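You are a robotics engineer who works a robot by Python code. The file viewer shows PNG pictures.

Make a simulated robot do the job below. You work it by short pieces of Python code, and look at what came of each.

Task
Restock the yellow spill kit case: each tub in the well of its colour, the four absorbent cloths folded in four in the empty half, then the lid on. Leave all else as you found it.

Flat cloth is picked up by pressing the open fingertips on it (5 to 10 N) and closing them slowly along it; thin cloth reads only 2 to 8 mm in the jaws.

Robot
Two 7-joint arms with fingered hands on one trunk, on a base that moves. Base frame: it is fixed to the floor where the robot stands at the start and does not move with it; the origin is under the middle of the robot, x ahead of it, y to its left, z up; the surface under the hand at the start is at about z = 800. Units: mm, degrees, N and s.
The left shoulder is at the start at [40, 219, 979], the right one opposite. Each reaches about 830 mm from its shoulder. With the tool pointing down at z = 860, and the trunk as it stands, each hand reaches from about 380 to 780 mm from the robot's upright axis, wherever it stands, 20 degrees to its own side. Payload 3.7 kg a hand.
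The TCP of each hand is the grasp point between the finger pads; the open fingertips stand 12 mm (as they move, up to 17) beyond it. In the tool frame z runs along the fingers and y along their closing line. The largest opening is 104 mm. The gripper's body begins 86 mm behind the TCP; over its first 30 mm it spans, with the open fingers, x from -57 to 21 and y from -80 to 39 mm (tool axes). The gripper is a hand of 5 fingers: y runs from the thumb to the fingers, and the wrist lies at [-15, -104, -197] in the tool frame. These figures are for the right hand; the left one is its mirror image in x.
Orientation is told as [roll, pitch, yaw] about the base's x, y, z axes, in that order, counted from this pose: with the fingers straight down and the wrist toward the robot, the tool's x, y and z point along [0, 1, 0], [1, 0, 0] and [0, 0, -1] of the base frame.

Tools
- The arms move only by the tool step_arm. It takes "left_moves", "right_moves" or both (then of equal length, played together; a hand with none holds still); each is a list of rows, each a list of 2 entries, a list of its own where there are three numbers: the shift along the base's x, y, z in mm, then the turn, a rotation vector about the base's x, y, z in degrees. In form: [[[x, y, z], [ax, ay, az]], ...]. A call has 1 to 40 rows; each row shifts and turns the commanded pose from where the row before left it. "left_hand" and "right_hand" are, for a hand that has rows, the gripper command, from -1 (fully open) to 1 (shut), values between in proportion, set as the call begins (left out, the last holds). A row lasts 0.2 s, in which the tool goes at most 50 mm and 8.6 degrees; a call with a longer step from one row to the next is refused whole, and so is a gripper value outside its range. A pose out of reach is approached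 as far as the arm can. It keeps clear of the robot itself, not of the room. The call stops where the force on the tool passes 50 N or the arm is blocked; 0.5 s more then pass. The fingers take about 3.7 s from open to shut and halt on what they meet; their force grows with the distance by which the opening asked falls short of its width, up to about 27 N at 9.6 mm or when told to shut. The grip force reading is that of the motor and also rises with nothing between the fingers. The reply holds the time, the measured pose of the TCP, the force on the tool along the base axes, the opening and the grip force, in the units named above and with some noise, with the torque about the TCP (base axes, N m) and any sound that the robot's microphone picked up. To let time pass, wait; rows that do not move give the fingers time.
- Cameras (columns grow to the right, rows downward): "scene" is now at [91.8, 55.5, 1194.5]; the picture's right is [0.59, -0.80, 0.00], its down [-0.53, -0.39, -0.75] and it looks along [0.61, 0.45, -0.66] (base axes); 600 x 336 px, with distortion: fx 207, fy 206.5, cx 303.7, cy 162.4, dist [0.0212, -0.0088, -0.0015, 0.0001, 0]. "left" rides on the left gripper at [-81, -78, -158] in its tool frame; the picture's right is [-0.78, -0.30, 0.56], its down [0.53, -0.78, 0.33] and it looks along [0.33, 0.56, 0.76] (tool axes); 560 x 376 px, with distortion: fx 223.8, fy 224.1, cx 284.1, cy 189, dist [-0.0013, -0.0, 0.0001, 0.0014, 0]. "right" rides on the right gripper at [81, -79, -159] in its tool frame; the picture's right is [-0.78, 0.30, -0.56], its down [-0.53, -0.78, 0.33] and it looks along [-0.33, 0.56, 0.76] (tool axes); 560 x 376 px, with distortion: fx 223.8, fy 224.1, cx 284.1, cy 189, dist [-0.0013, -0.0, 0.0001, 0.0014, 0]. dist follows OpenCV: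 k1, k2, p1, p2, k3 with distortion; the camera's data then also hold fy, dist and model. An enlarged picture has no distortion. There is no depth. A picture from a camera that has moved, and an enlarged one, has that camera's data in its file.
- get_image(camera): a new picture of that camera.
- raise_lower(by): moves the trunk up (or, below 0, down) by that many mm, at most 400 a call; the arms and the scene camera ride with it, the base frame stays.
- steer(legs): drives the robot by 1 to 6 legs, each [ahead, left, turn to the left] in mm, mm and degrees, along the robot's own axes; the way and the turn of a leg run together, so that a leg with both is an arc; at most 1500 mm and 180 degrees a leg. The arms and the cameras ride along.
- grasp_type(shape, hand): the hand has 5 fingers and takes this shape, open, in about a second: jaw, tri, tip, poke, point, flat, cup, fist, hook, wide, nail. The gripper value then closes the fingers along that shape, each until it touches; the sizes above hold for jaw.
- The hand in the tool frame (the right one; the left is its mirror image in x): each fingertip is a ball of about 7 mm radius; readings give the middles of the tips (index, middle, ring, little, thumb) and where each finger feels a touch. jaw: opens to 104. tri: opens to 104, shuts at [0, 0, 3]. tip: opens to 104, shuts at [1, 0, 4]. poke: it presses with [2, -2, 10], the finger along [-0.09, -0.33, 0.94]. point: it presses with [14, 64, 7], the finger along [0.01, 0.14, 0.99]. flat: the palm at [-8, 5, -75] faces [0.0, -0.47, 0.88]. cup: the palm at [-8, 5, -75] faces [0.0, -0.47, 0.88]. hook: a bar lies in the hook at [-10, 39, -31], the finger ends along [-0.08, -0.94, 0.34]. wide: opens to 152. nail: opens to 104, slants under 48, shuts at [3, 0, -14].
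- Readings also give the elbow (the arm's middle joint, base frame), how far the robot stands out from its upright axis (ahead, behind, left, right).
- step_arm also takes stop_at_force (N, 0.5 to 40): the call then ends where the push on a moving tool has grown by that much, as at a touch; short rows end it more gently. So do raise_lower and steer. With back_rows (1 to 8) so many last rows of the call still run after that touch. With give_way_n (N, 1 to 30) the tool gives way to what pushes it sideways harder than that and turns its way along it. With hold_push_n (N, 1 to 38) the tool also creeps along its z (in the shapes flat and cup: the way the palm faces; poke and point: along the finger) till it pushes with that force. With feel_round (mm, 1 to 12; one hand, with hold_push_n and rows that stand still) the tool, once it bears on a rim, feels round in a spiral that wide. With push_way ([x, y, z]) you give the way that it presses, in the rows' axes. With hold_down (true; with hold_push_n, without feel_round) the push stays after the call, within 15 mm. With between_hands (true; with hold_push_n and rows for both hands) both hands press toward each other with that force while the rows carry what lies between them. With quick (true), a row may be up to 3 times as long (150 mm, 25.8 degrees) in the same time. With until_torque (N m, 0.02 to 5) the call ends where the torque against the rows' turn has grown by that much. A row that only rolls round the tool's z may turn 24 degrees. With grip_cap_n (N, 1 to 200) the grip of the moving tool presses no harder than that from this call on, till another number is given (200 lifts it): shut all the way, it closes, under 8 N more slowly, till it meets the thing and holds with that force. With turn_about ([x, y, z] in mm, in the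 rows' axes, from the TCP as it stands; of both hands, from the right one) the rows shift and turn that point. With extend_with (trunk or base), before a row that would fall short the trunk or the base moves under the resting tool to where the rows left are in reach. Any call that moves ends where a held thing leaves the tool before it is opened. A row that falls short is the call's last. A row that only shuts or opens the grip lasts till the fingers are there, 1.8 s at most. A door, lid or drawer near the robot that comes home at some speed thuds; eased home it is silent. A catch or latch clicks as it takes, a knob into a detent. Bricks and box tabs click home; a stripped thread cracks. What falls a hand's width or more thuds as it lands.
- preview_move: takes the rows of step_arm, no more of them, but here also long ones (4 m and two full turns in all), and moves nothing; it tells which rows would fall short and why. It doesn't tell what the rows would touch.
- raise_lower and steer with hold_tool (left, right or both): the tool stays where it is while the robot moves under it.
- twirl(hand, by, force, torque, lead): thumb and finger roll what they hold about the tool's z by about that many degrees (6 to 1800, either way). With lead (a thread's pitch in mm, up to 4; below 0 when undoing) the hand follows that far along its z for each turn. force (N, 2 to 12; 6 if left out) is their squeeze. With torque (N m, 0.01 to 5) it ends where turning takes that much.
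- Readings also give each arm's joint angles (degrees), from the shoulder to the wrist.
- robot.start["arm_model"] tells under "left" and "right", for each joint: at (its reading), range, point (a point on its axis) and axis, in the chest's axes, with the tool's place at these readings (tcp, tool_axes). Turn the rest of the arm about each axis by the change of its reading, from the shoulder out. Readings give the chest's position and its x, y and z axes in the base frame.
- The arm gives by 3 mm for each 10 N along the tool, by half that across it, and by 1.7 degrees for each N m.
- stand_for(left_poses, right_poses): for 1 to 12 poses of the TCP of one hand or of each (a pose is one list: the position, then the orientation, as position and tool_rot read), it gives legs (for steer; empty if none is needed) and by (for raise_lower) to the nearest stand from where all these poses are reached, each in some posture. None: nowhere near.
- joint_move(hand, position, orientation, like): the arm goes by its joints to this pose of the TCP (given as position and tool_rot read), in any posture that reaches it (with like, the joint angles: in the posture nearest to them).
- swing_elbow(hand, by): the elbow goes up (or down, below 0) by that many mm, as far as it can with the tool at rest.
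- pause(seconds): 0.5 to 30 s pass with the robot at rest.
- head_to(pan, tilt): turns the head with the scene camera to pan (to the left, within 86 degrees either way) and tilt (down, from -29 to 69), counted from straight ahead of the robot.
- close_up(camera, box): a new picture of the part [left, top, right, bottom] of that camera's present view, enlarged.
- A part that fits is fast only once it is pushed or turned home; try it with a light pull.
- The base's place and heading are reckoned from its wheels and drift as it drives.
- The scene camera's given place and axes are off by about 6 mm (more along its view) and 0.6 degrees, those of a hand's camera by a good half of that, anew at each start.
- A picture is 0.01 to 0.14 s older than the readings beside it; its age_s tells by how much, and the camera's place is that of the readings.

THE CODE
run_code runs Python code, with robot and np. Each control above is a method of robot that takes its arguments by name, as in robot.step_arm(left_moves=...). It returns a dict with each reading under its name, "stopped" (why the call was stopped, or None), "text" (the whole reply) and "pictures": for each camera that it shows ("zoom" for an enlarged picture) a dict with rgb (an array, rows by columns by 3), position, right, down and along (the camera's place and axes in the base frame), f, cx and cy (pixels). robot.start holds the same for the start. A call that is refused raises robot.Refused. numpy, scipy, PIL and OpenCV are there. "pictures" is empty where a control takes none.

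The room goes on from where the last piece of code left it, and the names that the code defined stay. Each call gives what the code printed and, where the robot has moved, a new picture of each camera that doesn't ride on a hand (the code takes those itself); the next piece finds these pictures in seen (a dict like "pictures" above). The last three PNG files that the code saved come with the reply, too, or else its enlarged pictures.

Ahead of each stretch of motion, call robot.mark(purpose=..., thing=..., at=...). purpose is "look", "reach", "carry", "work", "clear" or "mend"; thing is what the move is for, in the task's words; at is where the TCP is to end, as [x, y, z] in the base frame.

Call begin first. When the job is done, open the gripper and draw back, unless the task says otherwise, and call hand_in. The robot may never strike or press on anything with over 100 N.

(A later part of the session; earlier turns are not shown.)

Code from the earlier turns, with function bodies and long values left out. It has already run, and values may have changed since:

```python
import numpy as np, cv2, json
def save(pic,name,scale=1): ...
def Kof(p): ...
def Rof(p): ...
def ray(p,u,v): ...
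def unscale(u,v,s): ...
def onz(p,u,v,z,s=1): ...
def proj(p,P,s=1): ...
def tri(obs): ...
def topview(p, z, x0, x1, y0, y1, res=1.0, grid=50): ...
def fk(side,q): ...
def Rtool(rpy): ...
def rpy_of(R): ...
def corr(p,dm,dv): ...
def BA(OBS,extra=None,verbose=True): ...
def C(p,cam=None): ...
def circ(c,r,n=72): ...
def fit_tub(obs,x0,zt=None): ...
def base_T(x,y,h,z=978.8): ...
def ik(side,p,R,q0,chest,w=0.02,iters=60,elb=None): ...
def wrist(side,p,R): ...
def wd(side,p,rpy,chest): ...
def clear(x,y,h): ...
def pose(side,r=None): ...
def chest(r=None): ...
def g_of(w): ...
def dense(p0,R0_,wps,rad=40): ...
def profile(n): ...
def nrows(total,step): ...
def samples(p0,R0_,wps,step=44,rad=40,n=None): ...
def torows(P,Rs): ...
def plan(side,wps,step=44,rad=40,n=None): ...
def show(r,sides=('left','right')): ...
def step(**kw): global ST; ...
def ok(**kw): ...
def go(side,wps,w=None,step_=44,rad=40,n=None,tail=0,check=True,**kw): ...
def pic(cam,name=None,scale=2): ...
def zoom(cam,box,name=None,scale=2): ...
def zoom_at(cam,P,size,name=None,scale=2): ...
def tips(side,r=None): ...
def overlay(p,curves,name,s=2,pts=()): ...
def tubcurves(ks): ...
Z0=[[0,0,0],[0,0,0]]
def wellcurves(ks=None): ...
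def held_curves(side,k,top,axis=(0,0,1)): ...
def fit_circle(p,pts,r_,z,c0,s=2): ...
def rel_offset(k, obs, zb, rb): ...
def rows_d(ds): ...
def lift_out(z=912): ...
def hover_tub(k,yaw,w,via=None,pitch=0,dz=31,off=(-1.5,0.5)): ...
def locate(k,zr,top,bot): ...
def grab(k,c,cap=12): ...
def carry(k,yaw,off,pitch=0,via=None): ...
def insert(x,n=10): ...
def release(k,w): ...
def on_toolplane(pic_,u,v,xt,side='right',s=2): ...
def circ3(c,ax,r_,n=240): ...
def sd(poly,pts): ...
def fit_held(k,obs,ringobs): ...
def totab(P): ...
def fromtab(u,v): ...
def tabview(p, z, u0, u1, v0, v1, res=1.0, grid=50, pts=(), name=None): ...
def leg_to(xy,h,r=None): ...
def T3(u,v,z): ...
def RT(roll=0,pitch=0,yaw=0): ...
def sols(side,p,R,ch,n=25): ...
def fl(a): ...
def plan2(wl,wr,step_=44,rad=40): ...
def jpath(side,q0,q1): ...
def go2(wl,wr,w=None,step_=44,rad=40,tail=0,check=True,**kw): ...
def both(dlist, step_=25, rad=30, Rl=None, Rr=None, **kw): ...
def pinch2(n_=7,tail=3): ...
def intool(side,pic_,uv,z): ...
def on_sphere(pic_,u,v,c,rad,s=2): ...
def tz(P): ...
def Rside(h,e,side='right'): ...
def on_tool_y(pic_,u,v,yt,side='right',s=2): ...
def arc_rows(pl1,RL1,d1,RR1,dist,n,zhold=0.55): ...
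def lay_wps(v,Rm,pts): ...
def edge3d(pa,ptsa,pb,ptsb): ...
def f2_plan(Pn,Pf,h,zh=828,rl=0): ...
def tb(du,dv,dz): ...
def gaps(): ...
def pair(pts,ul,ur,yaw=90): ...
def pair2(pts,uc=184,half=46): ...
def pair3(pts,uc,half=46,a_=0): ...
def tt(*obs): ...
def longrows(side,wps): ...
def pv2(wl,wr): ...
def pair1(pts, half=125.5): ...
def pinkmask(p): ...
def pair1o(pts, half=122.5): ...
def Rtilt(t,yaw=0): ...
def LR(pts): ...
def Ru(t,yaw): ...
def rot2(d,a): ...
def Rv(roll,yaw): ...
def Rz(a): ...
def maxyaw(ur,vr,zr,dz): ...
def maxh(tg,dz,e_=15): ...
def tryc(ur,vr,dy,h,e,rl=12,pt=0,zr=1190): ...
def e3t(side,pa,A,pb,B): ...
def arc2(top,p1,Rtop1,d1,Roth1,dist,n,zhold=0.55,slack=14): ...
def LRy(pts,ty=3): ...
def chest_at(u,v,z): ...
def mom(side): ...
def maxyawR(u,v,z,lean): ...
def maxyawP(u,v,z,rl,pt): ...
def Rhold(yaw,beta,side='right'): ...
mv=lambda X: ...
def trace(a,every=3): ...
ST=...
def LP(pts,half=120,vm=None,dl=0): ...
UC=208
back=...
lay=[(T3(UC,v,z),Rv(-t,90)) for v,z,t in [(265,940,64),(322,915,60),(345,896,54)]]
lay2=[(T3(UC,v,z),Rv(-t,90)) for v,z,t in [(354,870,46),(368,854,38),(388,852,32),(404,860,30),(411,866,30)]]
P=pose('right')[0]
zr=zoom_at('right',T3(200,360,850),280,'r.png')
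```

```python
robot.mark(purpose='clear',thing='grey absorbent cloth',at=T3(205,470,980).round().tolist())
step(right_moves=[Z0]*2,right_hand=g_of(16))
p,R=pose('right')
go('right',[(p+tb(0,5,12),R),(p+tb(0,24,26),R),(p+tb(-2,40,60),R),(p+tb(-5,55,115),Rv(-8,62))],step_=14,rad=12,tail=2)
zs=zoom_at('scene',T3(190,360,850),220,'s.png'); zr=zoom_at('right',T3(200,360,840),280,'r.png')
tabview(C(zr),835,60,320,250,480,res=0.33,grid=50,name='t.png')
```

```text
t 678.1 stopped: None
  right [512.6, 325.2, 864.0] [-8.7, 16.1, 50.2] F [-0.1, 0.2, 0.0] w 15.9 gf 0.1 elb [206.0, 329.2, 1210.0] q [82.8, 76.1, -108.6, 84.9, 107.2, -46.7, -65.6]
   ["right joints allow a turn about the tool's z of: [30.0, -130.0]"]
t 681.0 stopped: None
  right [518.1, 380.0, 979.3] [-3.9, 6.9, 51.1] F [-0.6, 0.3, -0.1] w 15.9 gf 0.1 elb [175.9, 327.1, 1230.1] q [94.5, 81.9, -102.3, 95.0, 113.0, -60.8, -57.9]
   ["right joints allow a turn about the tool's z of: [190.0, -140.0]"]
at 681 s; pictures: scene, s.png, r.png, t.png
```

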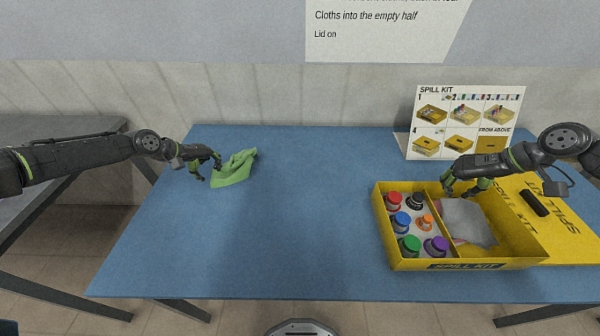

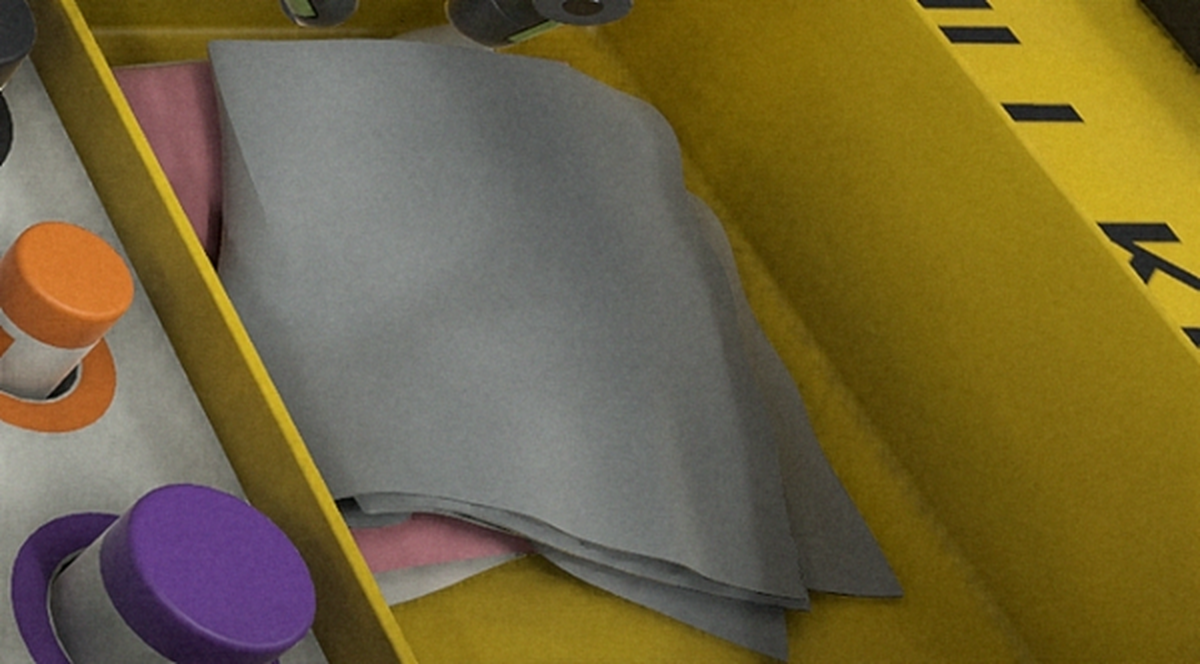

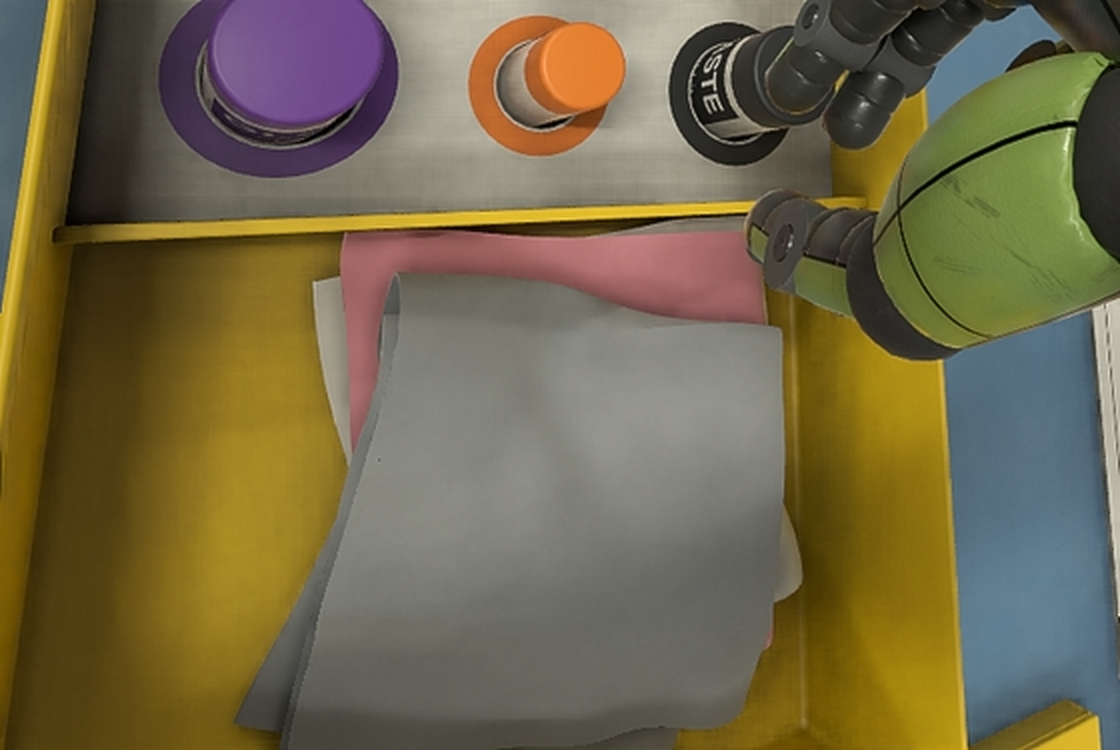

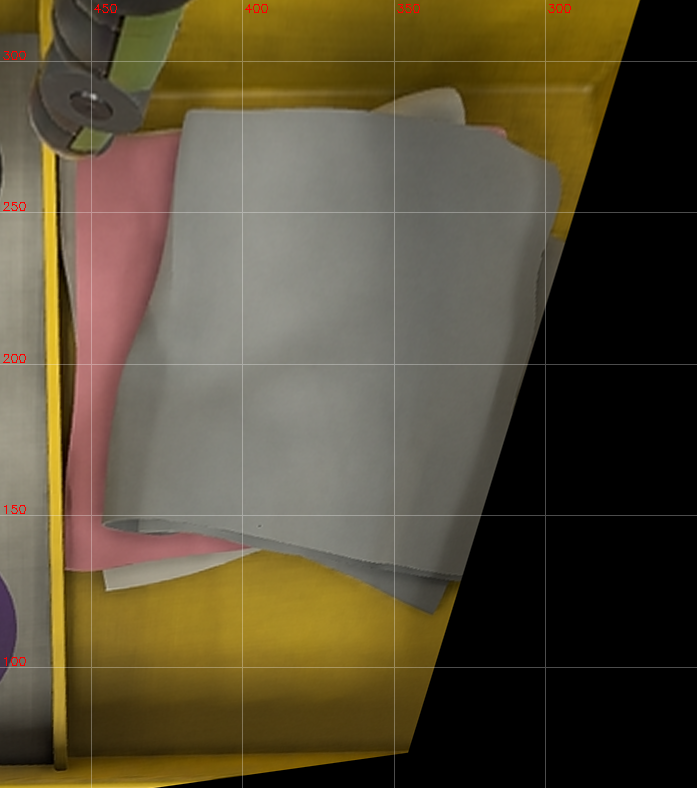

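```python
tt((zs,208,42),(zr,781,328))
e3t('right',zs,[(300,41),(420,42),(560,64),(650,102)],zr,[(781,328),(784,430),(782,510),(775,600),(762,650),(738,720)])
e3t('right',zs,[(380,492),(450,502),(560,528),(700,573)],zr,[(398,273),(399,320),(385,380),(355,480),(325,590),(293,745)])
zl=zoom_at('left',T3(380,1205,802),170,'l.png')
tabview(C(zl),800,320,480,1110,1270,res=0.2,grid=20,name='lt.png')
print(tz(pose('left')[0]))
```

```text
[278. 420. 847.] [1.8, 1.8] in right tool [-79.   6. 138.]
[254. 425. 885.] 1.0 tool [-57.  -6. 100.]
[230. 425. 921.] 0.0 tool [-39. -21.  64.]
[259. 343. 869.] 0.0 tool [-99. -73. 127.]
[257. 311. 854.] 0.0 tool [-111. -100.  146.]
[145. 440. 852.] 0.0 tool [ 48. -40. 130.]
[145. 421. 848.] 0.0 tool [ 40. -56. 137.]
[140. 394. 844.] 0.0 tool [ 32. -81. 144.]
[135. 353. 829.] 0.1 tool [  18. -118.  165.]
[ 339.8 1199.9  905.3]
at 681 s; pictures: l.png, lt.png
```

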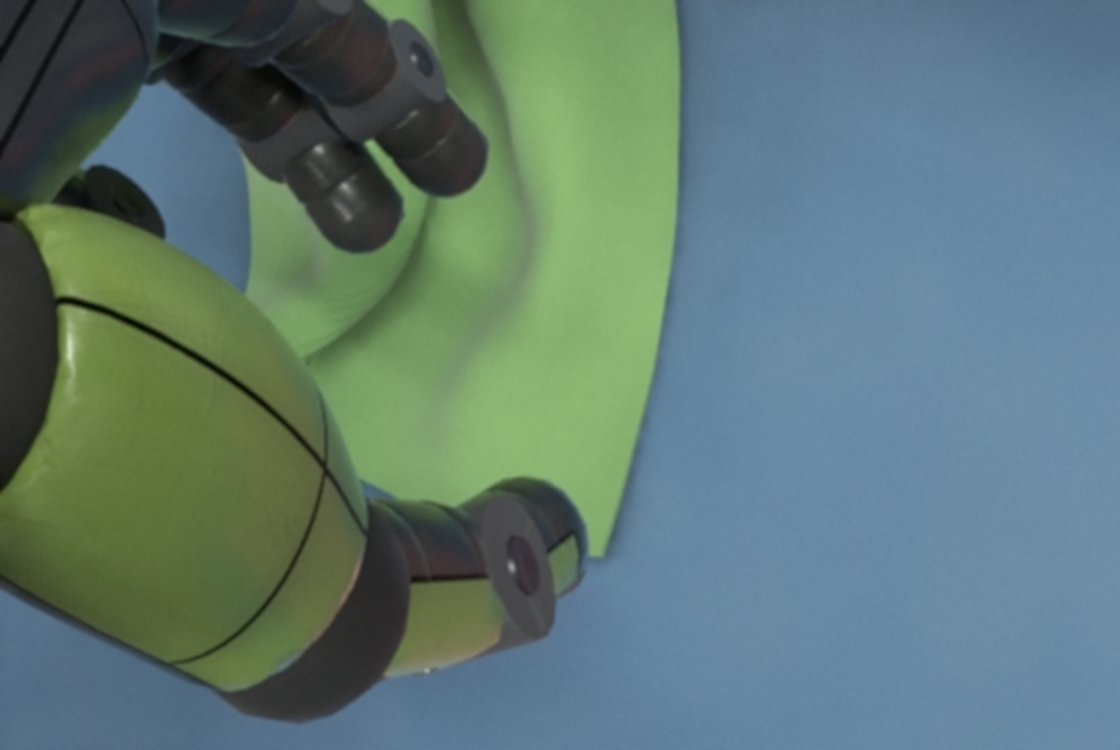

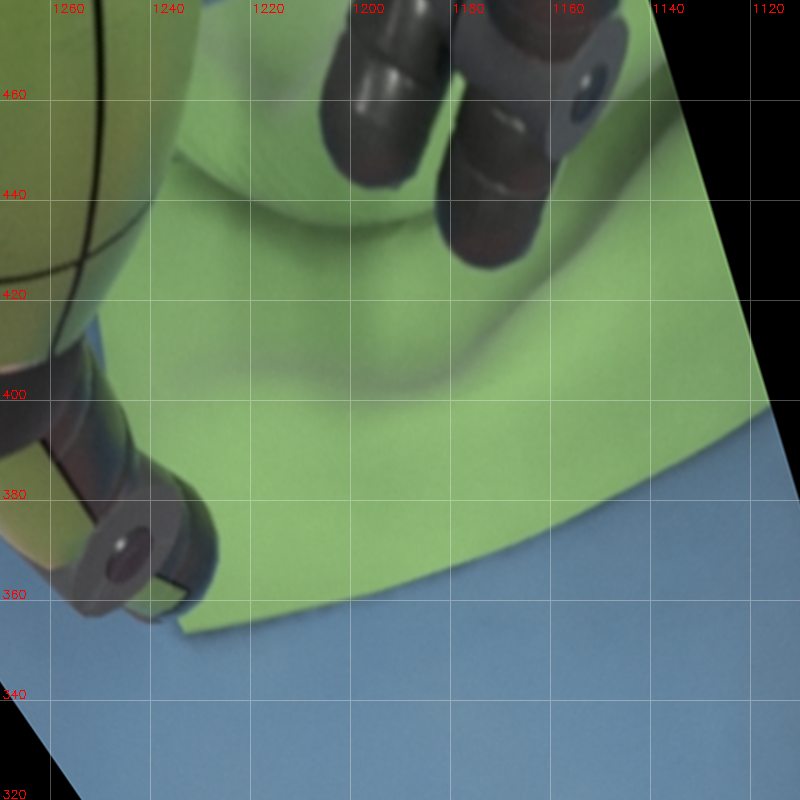

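```python
Pg=T3(393,1216,824); Rg=RT(0,0,-20)
robot.mark(purpose='reach',thing='green absorbent cloth',at=T3(393,1216,810).round().tolist())
wl=[(T3(388,1214,868),Rg),(Pg,Rg)]
wr=[(T3(215,600,1010),Rv(25,30)),(T3(235,745,1000),Rside(58,15))]
a=plan2(wl,wr,36,30)
for k in a: a[k]=a[k]+[Z0]
print(len(a['left_moves']))
if ok(**a):
    step(**a,left_hand=g_of(32),right_hand=g_of(32))
    zl=zoom_at('left',T3(393,1216,802),150,'l.png'); zs=zoom_at('scene',T3(393,1216,802),60,'s.png')
    print(ST['left_moment'],ST['left_force'])
```

```text
22
t 686.2 stopped: None
  left [842.4, 1078.5, 823.8] [-0.2, 0.3, -30.8] F [-0.4, 0.2, 0.1] w 33.2 gf 0.0 elb [524.9, 1232.2, 1178.0] q [80.3, 43.4, -117.4, 59.4, 112.4, -20.9, -14.1]
  right [600.1, 644.1, 999.9] [75.0, 0.4, -43.1] F [0.1, 0.3, 1.0] w 31.1 gf 0.0 elb [272.0, 346.1, 1183.1] q [77.2, 62.7, -121.5, 129.6, 141.1, 55.9, 16.0]
   ["left joints allow a turn about the tool's z of: [0.0, 0.0]", "right joints allow a turn about the tool's z of: [20.0, -260.0]"]
[-0.02, -0.05, 0.0] [-0.4, 0.2, 0.1]
at 686 s; pictures: scene, l.png, s.png
```

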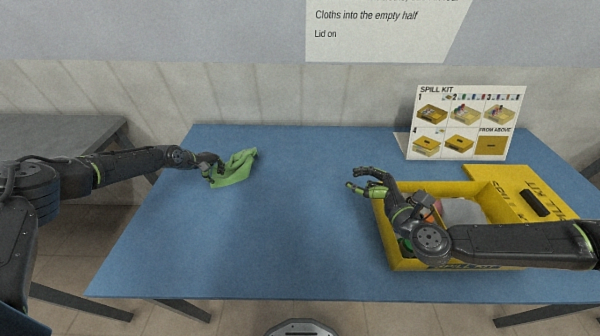

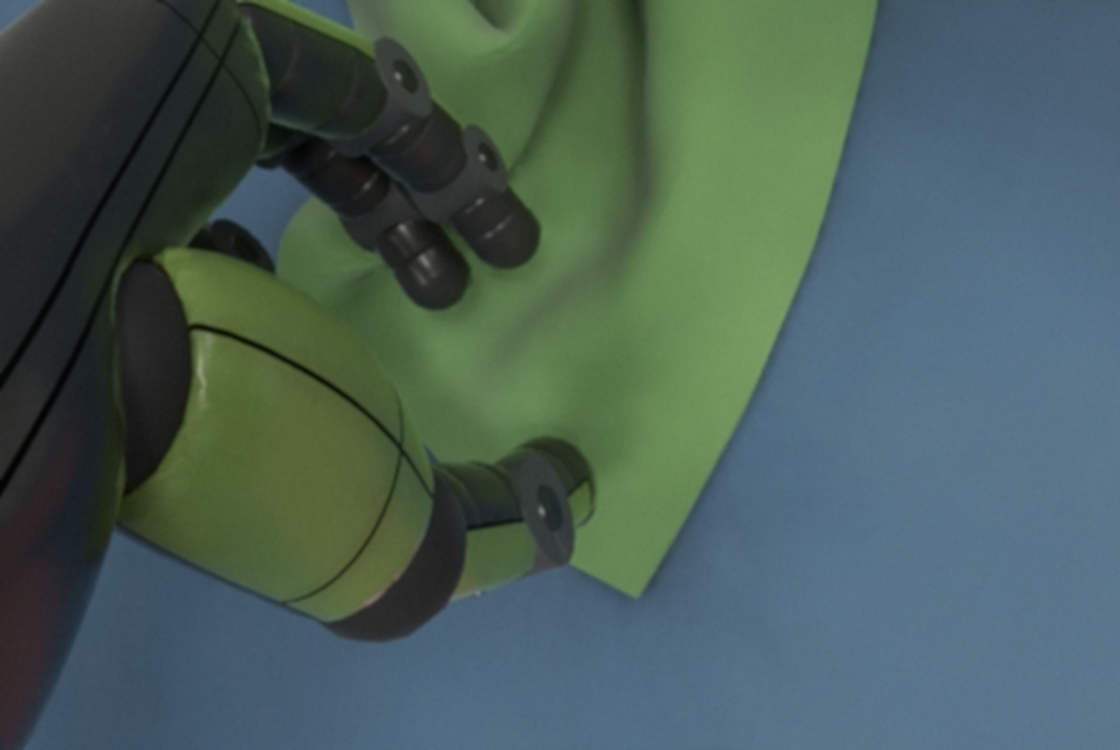

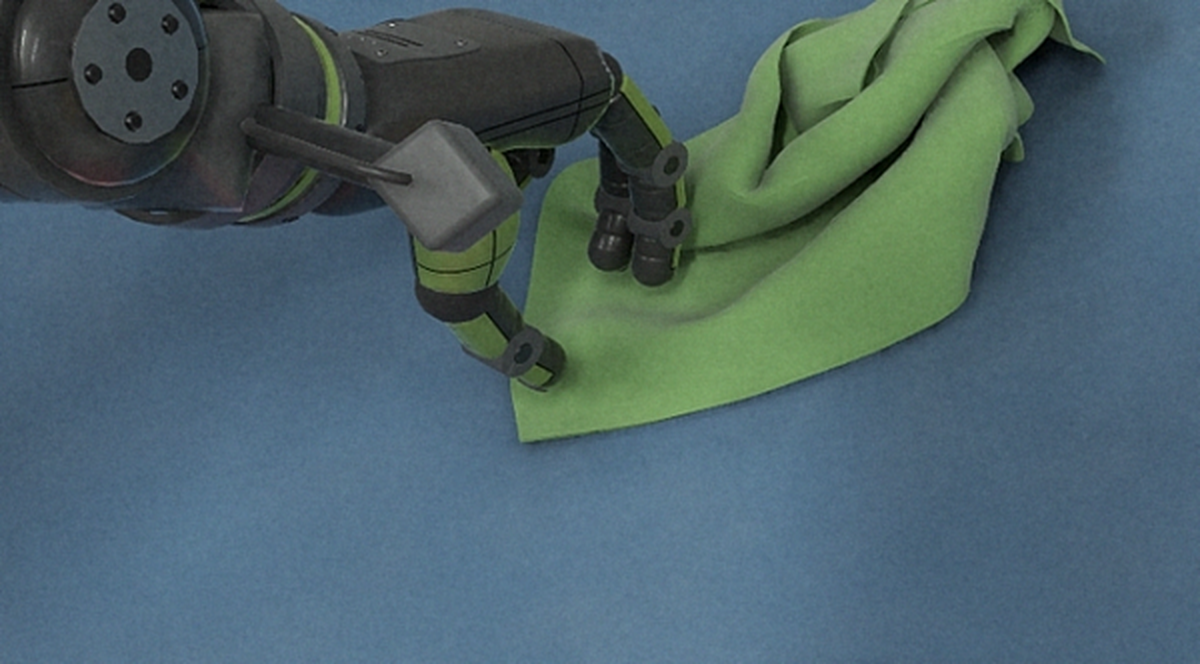

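```python
axl=pose('left')[1][:,0]
step(left_moves=[[tb(0,-1,-7).round(2).tolist(),(axl*-0.5).round(3).tolist()],[[0,0,-4],(axl*-0.4).round(3).tolist()]]+[Z0]*4,hold_push_n=8)
cy=mom('left')
```

```text
t 687.9 stopped: None
  left [843.5, 1076.7, 812.4] [0.2, -0.7, -30.5] F [-0.7, 0.4, 7.5] w 27.3 gf 1.5 elb [524.9, 1229.0, 1168.0] q [77.9, 42.7, -116.0, 57.9, 112.2, -19.0, -14.9]
   ["left joints allow a turn about the tool's z of: [0.0, 0.0]"]
F tool [ 0.  -0.7 -7.5] M [86.0, 8.0, 0.0] centre of pressure x,y 1.0 -10.4 [[-9.1, 17.9, 3.1], [10.0, 20.5, 3.4]] [0.0, -18.1, 2.1]
at 688 s; pictures: scene
```

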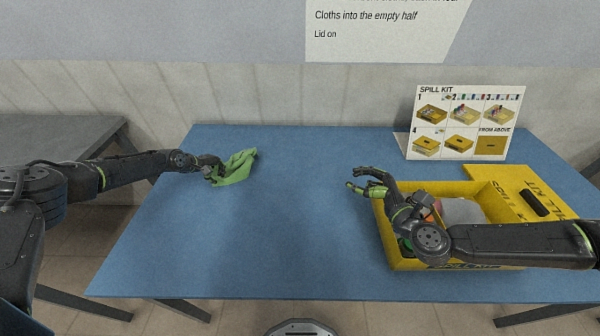

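```python
step(left_moves=[[[0,0,0],(axl*0.4).round(3).tolist()]]+[Z0]*4,left_hand=1,hold_push_n=8,grip_cap_n=15); gaps()
zl=zoom_at('left',T3(393,1216,802),150,'l.png'); zs=zoom_at('scene',T3(393,1216,802),60,'s.png')
```

```text
t 689.4 stopped: None
  left [843.4, 1075.9, 811.7] [-0.1, -0.8, -30.4] F [-0.7, 0.0, 9.2] w 8.9 gf 14.9 elb [525.0, 1228.1, 1166.1] q [77.3, 42.6, -115.2, 57.4, 112.7, -19.3, -15.7]
   ["left joints allow a turn about the tool's z of: [0.0, 0.0]"]
{'left': (np.float64(15.0), 14.9, [[-7.0, 8.2, 3.5], [9.1, 8.8, 1.9], [-1.2, -6.5, 0.4]]), 'right': (np.float64(47.2), 0.0, [[8.1, 23.5, 4.5], [-8.4, 22.4, 4.3], [-0.5, -24.2, 2.8]])}
at 689 s; pictures: scene, l.png, s.png
```

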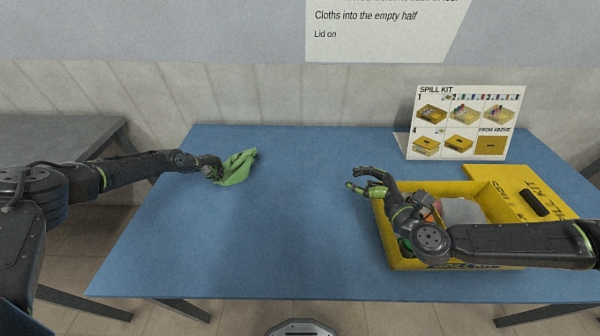

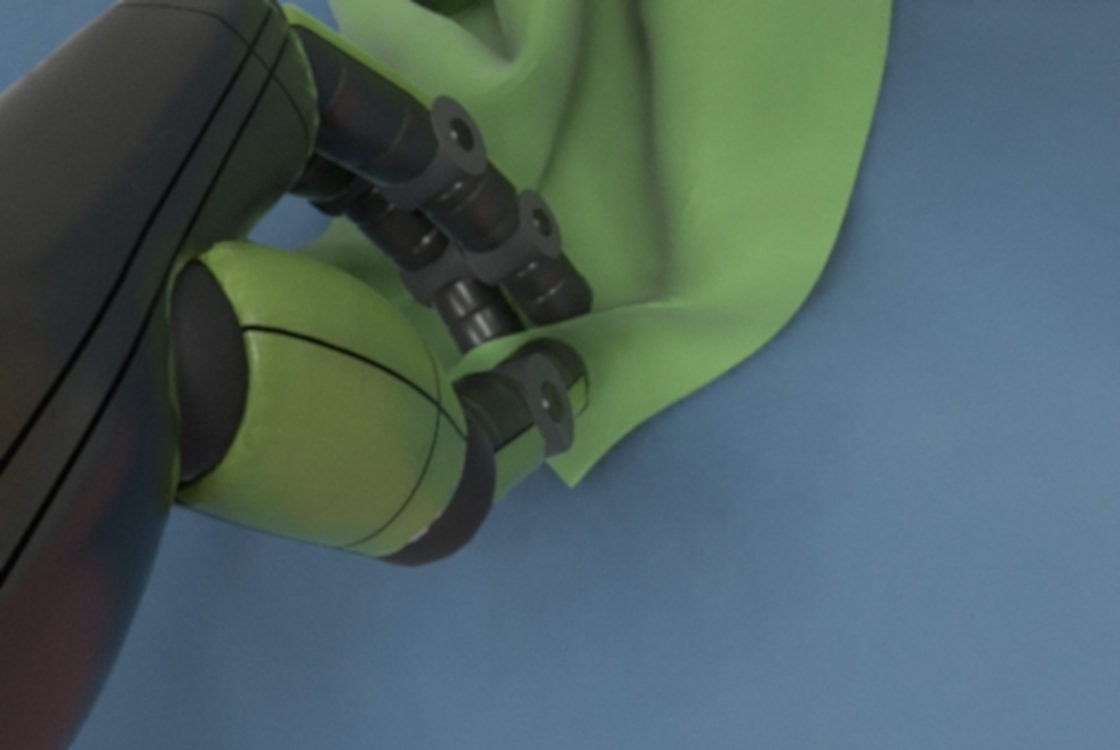

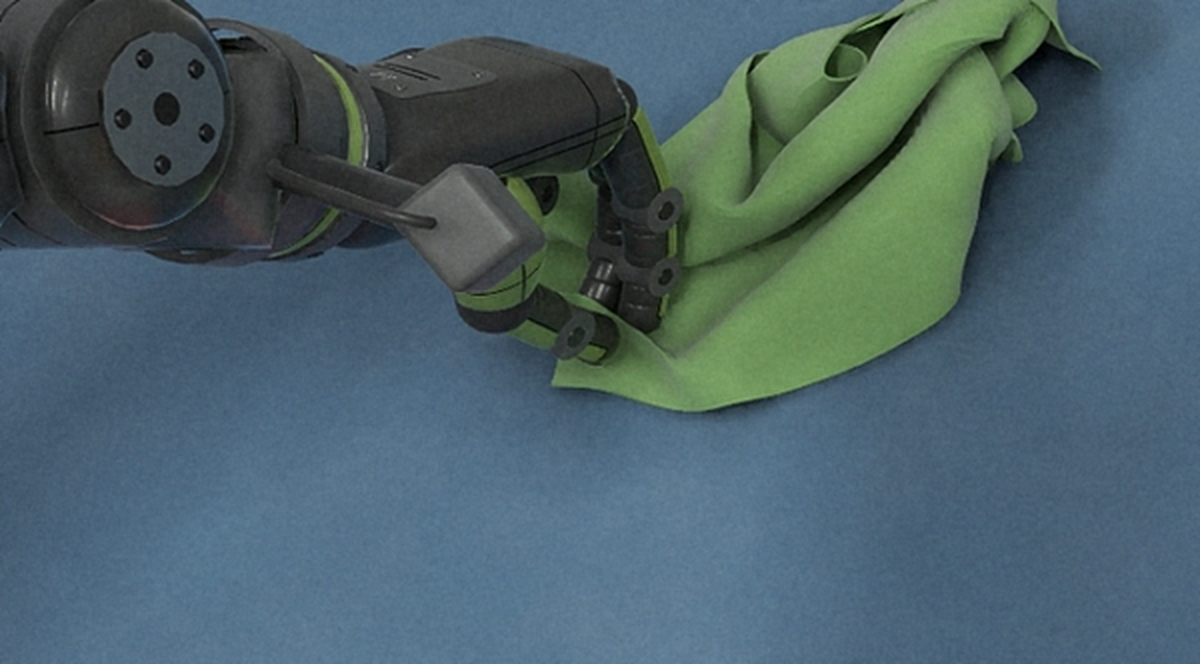

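```python
robot.mark(purpose='carry',thing='green absorbent cloth',at=T3(315,935,1200).round().tolist())
go('left',[(T3(393,1210,860),None),(T3(385,1150,1050),RT(0,0,-28)),(T3(315,935,1200),RT(0,0,-45))],step_=36,rad=80)
ST=robot.pause(seconds=1.0); gaps()
zs=zoom_at('scene',T3(315,935,1010),350,'s.png'); prr=pic('right','r.png'); zl=zoom_at('left',T3(315,935,1010),380,'l.png')
```

```text
t 693.7 stopped: None
  left [711.4, 816.7, 1194.0] [0.0, 0.5, -56.1] F [-0.4, 0.4, -0.6] w 4.6 gf 14.8 elb [516.1, 1166.1, 1383.1] q [124.2, 29.2, -109.9, 86.8, 114.1, -53.8, 8.9]
   ["left joints allow a turn about the tool's z of: [80.0, -140.0]"]
{'left': (np.float64(13.0), 15.0, [[-7.9, 9.1, 4.6], [8.5, 6.5, 3.2], [-2.1, -5.2, 1.6]]), 'right': (np.float64(47.2), 0.1, [[8.1, 23.5, 4.5], [-8.4, 22.4, 4.3], [-0.5, -24.2, 2.8]])}
at 696 s; pictures: scene, s.png, r.png, l.png
```

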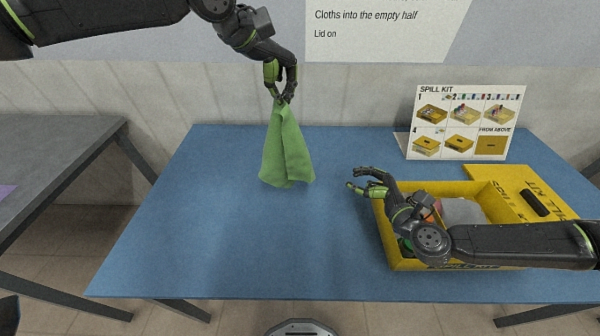

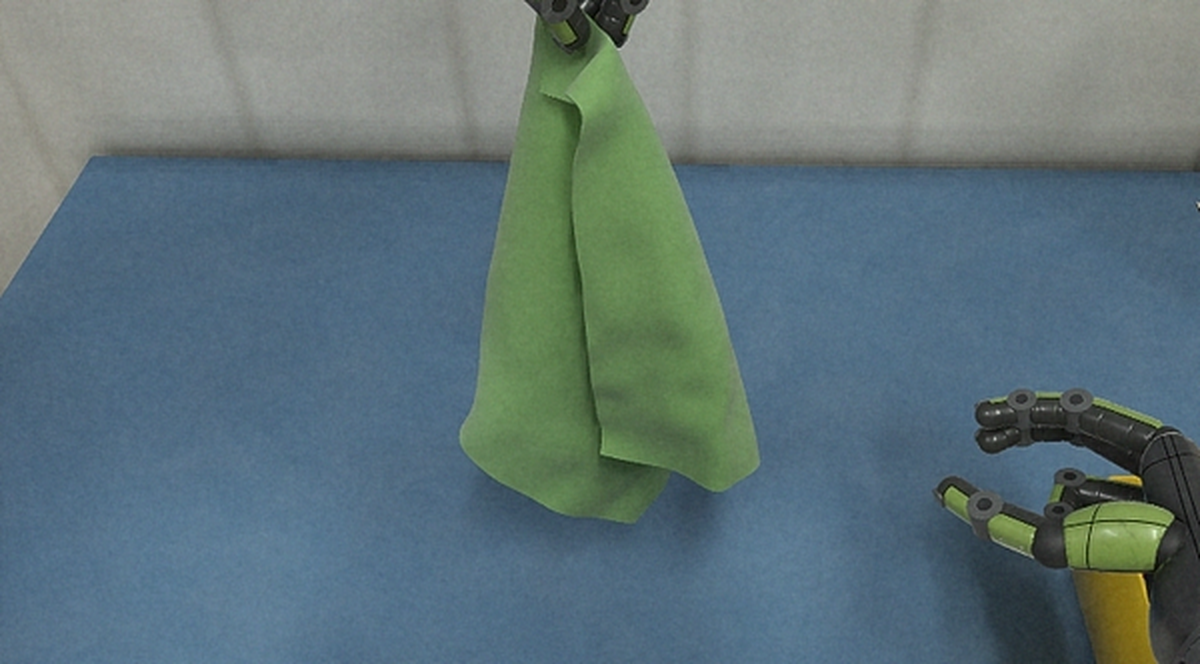

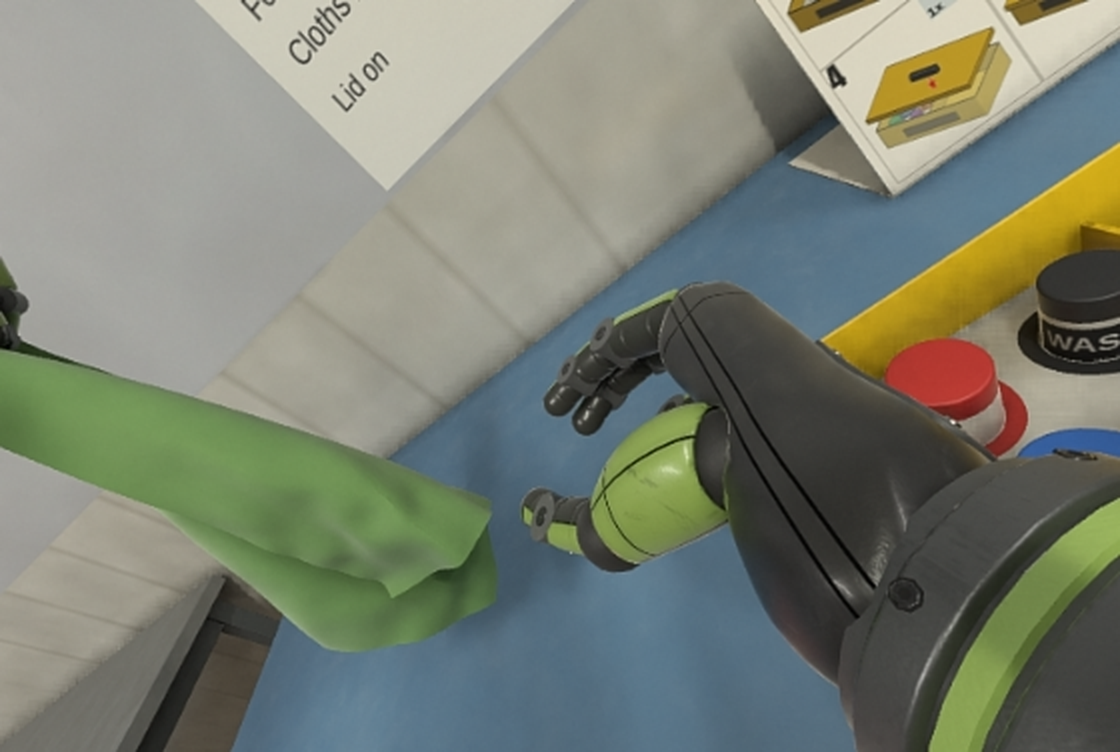

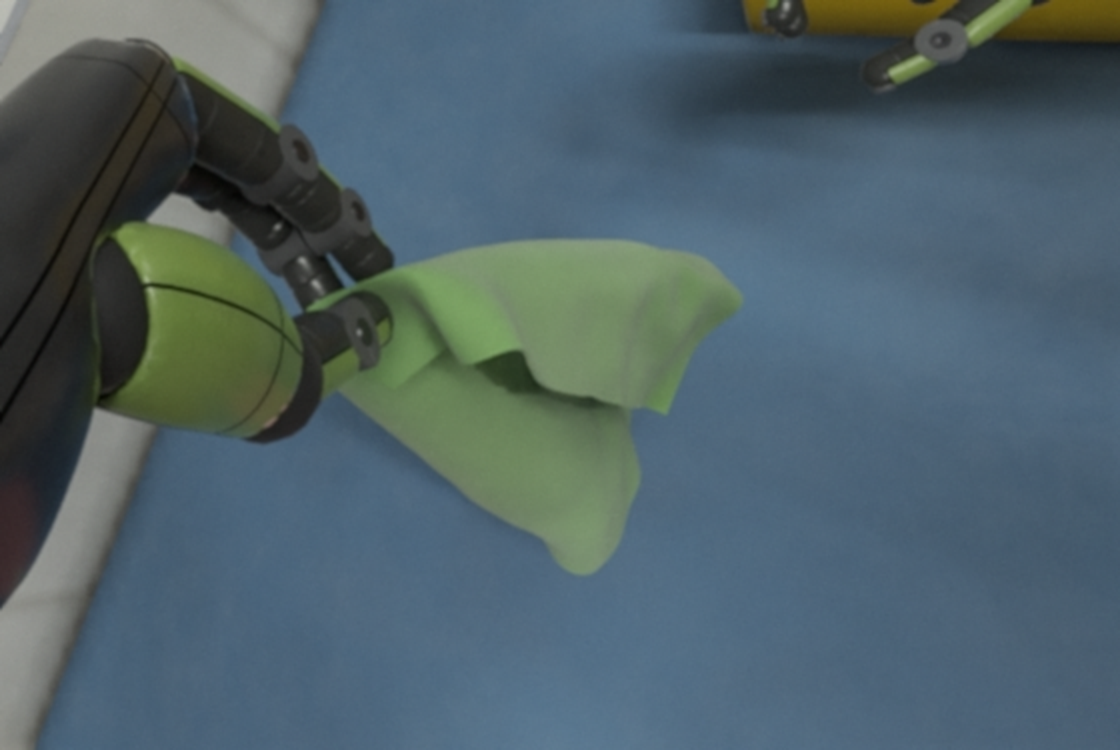

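```python
pL,RL=pose('left')
for nm,obs in [('corner',((zs,602,455),(prr,390,597),(zl,667,413))),('right fold',((zs,760,465),(prr,490,503))),('right low',((zs,718,491),(prr,458,567),(zl,742,300))),('bottom',((zs,635,522),(prr,495,603))),('left fold',((zs,460,440),(zl,585,575)))]:
    print(nm,end=' '); X=tt(*obs); print('   dist',round(np.linalg.norm(X-pL)))
zr=zoom_at('right',T3(315,935,1010),330,'r.png')
```

```text
corner [283. 934. 945.] [1.4, 1.9, 2.4] in right tool [ -6. -61. 194.]
   dist 251
right fold [301. 844. 935.] [11.4, 11.4] in right tool [-32.   2. 132.]
   dist 275
right low [266. 869. 943.] [4.0, 7.5, 4.1] in right tool [-24. -41. 132.]
   dist 264
bottom [307. 921. 853.] [0.4, 0.4] in right tool [-94. -33. 219.]
   dist 342
left fold [ 299. 1020.  940.] [4.7, 4.7] in right tool [ 10. -94. 274.]
   dist 268
at 700 s; pictures: r.png
```

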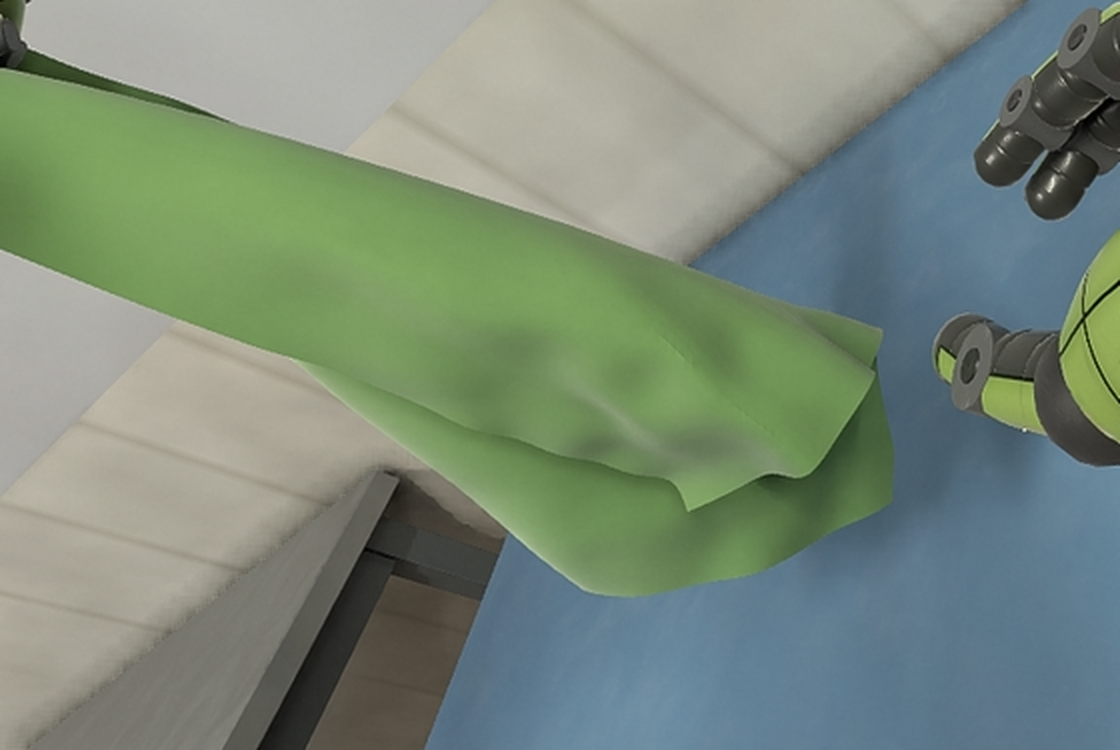

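```python
robot.mark(purpose='work',thing='green absorbent cloth',at=T3(290,935,1200).round().tolist())
wl=[(T3(290,935,1200),RT(0,0,-95))]; wr=[(T3(280,775,995),Rside(72,15))]
a=plan2(wl,wr,30,30); print(len(a['left_moves']))
if ok(**a):
    step(**a); ST=robot.pause(seconds=0.8); gaps()
    zs=zoom_at('scene',T3(290,935,1000),300,'s.png'); zr=zoom_at('right',T3(300,925,990),300,'r.png'); zl=zoom_at('left',T3(290,935,1010),380,'l.png')
```

```text
12
t 703.0 stopped: None
  left [687.7, 821.2, 1200.5] [0.1, -0.1, -105.9] F [-0.4, 0.1, -0.5] w 4.6 gf 14.4 elb [547.1, 1141.1, 1329.9] q [110.2, 25.8, -92.0, 68.6, 133.0, -78.7, -50.6]
  right [648.4, 666.6, 994.1] [74.7, -0.1, -28.7] F [-0.4, 0.3, 1.0] w 31.1 gf 0.0 elb [297.9, 355.9, 1185.0] q [79.1, 58.0, -117.3, 115.0, 131.6, 33.5, 27.0]
   ["left joints allow a turn about the tool's z of: [40.0, -200.0]", "right joints allow a turn about the tool's z of: [30.0, -280.0]"]
{'left': (np.float64(13.0), 14.7, [[-7.9, 9.1, 4.6], [8.5, 6.5, 3.2], [-2.1, -5.2, 1.6]]), 'right': (np.float64(47.2), 0.1, [[8.1, 23.5, 4.5], [-8.4, 22.4, 4.3], [-0.5, -24.2, 2.8]])}
at 704 s; pictures: scene, s.png, r.png, l.png
```

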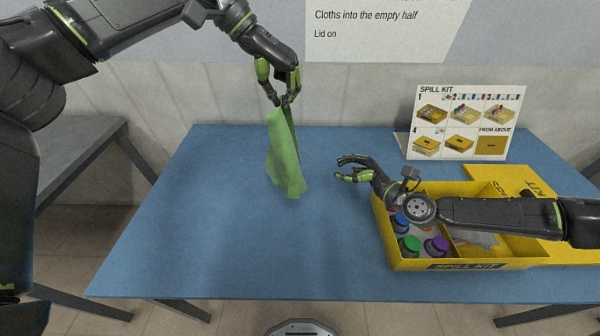

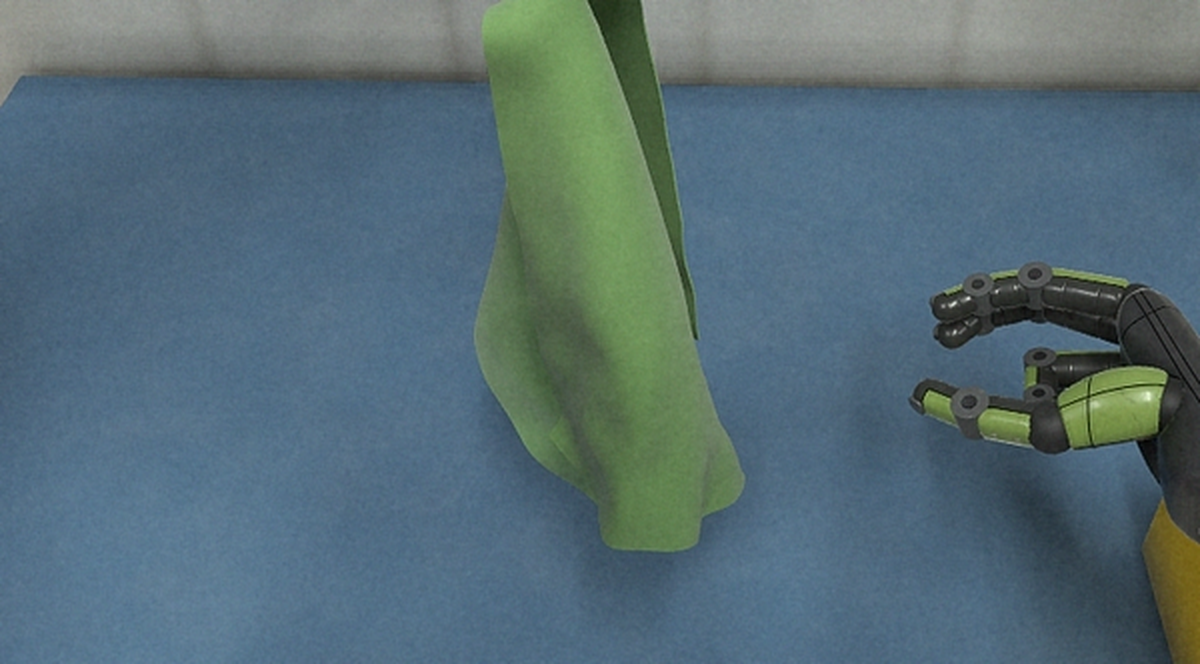

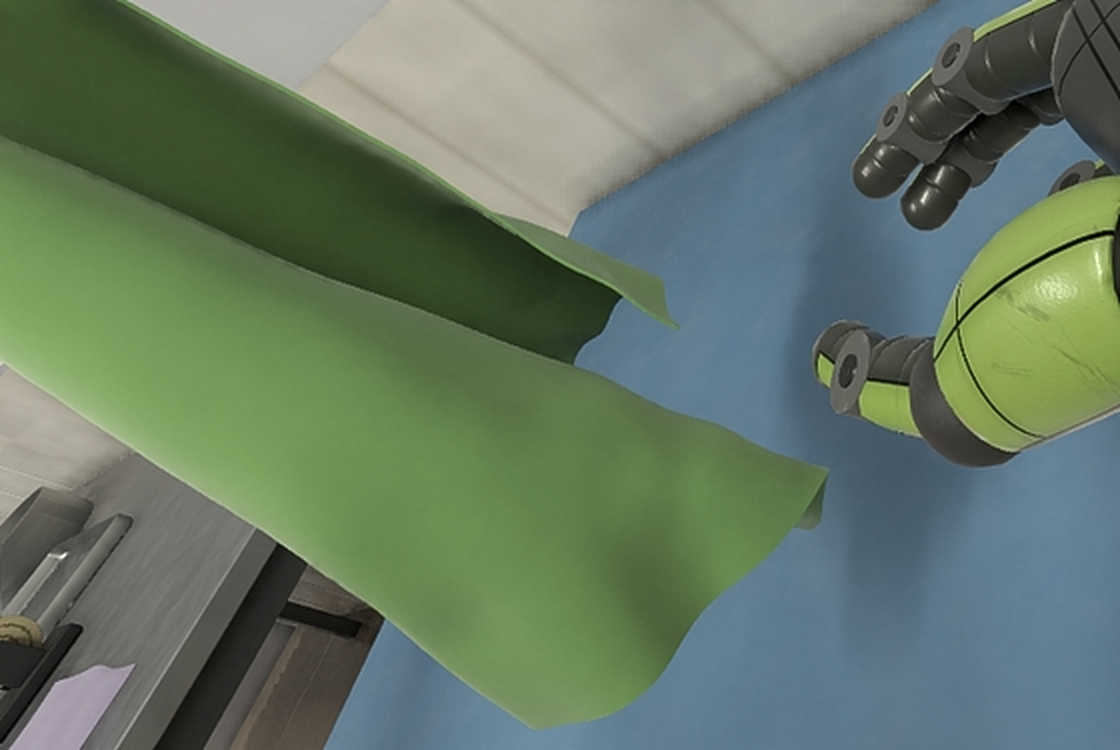

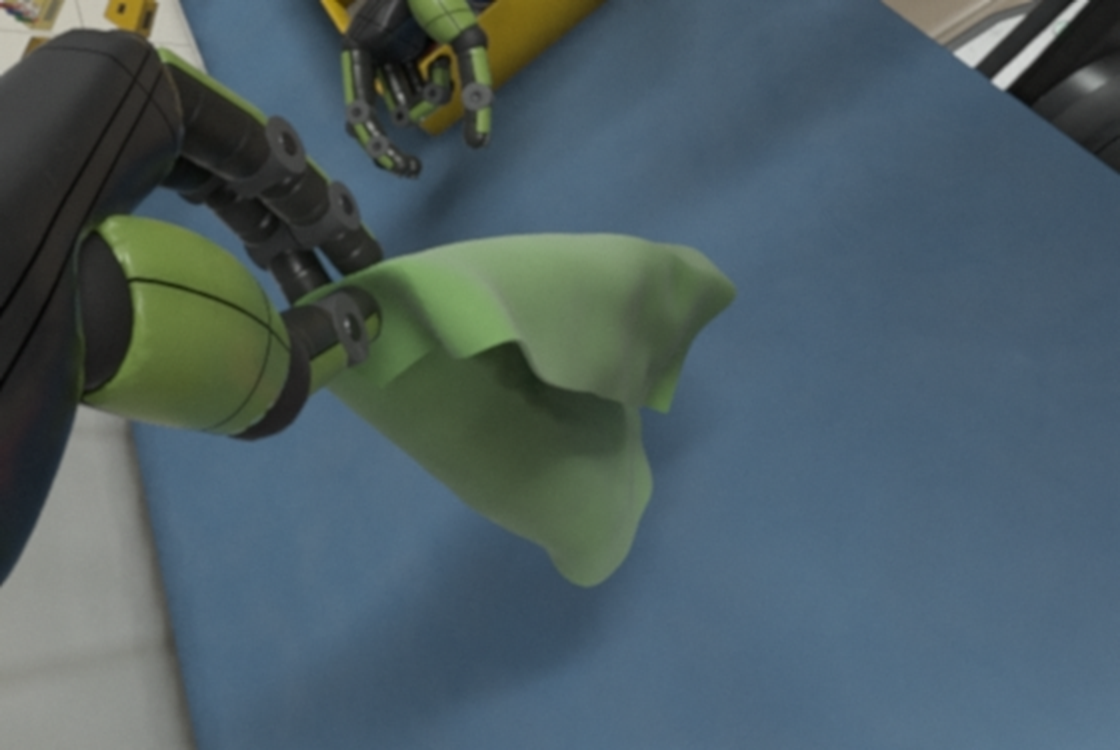

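```python
A=tt((zs,697,338),(zr,678,327)); print('dist',np.linalg.norm(A-pose('left')[0]))
print('side edge'); e3t('right',zs,[(692,290),(684,235),(670,150),(650,40)],zr,[(678,327),(615,290),(540,247),(470,200),(380,145),(250,72),(120,0)])
for z in (A[2]-8,A[2],A[2]+5):
    print('bottom edge pts',round(z),[tz(onz(C(zr),*uv,z,2)).round().tolist() for uv in [(668,305),(663,280),(620,300),(600,335),(575,362)]])
print('near fold'); tt((zs,745,480),(zr,828,468))
e3t('right',zs,[(700,370),(675,260),(650,170)],zr,[(828,468),(720,428),(600,375),(450,322),(250,245),(0,137)])
print(tz(pose('right')[0]))
```

```text
[316. 891. 971.] [1.8, 1.8] in right tool [  9.  -1. 123.]
dist 235.6745122585033
side edge
[319. 894. 999.] 0.0 tool [ 38.   1. 118.]
[ 320.  897. 1032.] 0.0 tool [ 70.   1. 113.]
[ 324.  903. 1077.] 0.1 tool [116.   3. 107.]
[ 326.  910. 1132.] 0.1 tool [171.   3. 100.]
bottom edge pts 963 [[342.0, 917.0, 963.0], [358.0, 927.0, 963.0], [359.0, 956.0, 963.0], [343.0, 962.0, 963.0], [334.0, 974.0, 963.0]]
bottom edge pts 971 [[333.0, 904.0, 971.0], [348.0, 913.0, 971.0], [349.0, 941.0, 971.0], [334.0, 946.0, 971.0], [325.0, 958.0, 971.0]]
bottom edge pts 976 [[327.0, 896.0, 976.0], [342.0, 905.0, 976.0], [342.0, 932.0, 976.0], [328.0, 937.0, 976.0], [320.0, 948.0, 976.0]]
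near fold
[282. 868. 906.] [3.6, 3.6] in right tool [-61. -26. 108.]
[288. 890. 977.] 0.0 tool [ 13. -27. 111.]
[ 283.  900. 1052.] 0.1 tool [ 87. -35.  99.]
[ 282.  909. 1101.] 0.1 tool [137. -39.  94.]
[279.9 776.3 993.9]
at 704 s; pictures: none, as the robot has not moved
```

```python
tg=T3(332,907,991); Rs=Rside(68,8); P=tg-Rs[:,2]*3.5-Rs[:,1]*1.5
robot.mark(purpose='reach',thing='second corner of the green cloth',at=P.round().tolist())
go('right',[(P-Rs[:,2]*55,Rs),(P,Rs)],w=30,step_=20,rad=20,tail=2)
zs=zoom_at('scene',tg,130,'s.png'); zr=zoom_at('right',tg,130,'r.png')
```

```text
t 707.3 stopped: None
  right [720.3, 782.7, 991.9] [82.1, -0.2, -32.8] F [-0.4, 0.5, 0.7] w 29.7 gf 0.1 elb [402.1, 444.1, 1142.0] q [73.3, 32.3, -112.2, 101.5, 141.5, 48.8, 25.2]
   ["right joints allow a turn about the tool's z of: [20.0, -360.0]"]
at 708 s; pictures: scene, s.png, r.png
```

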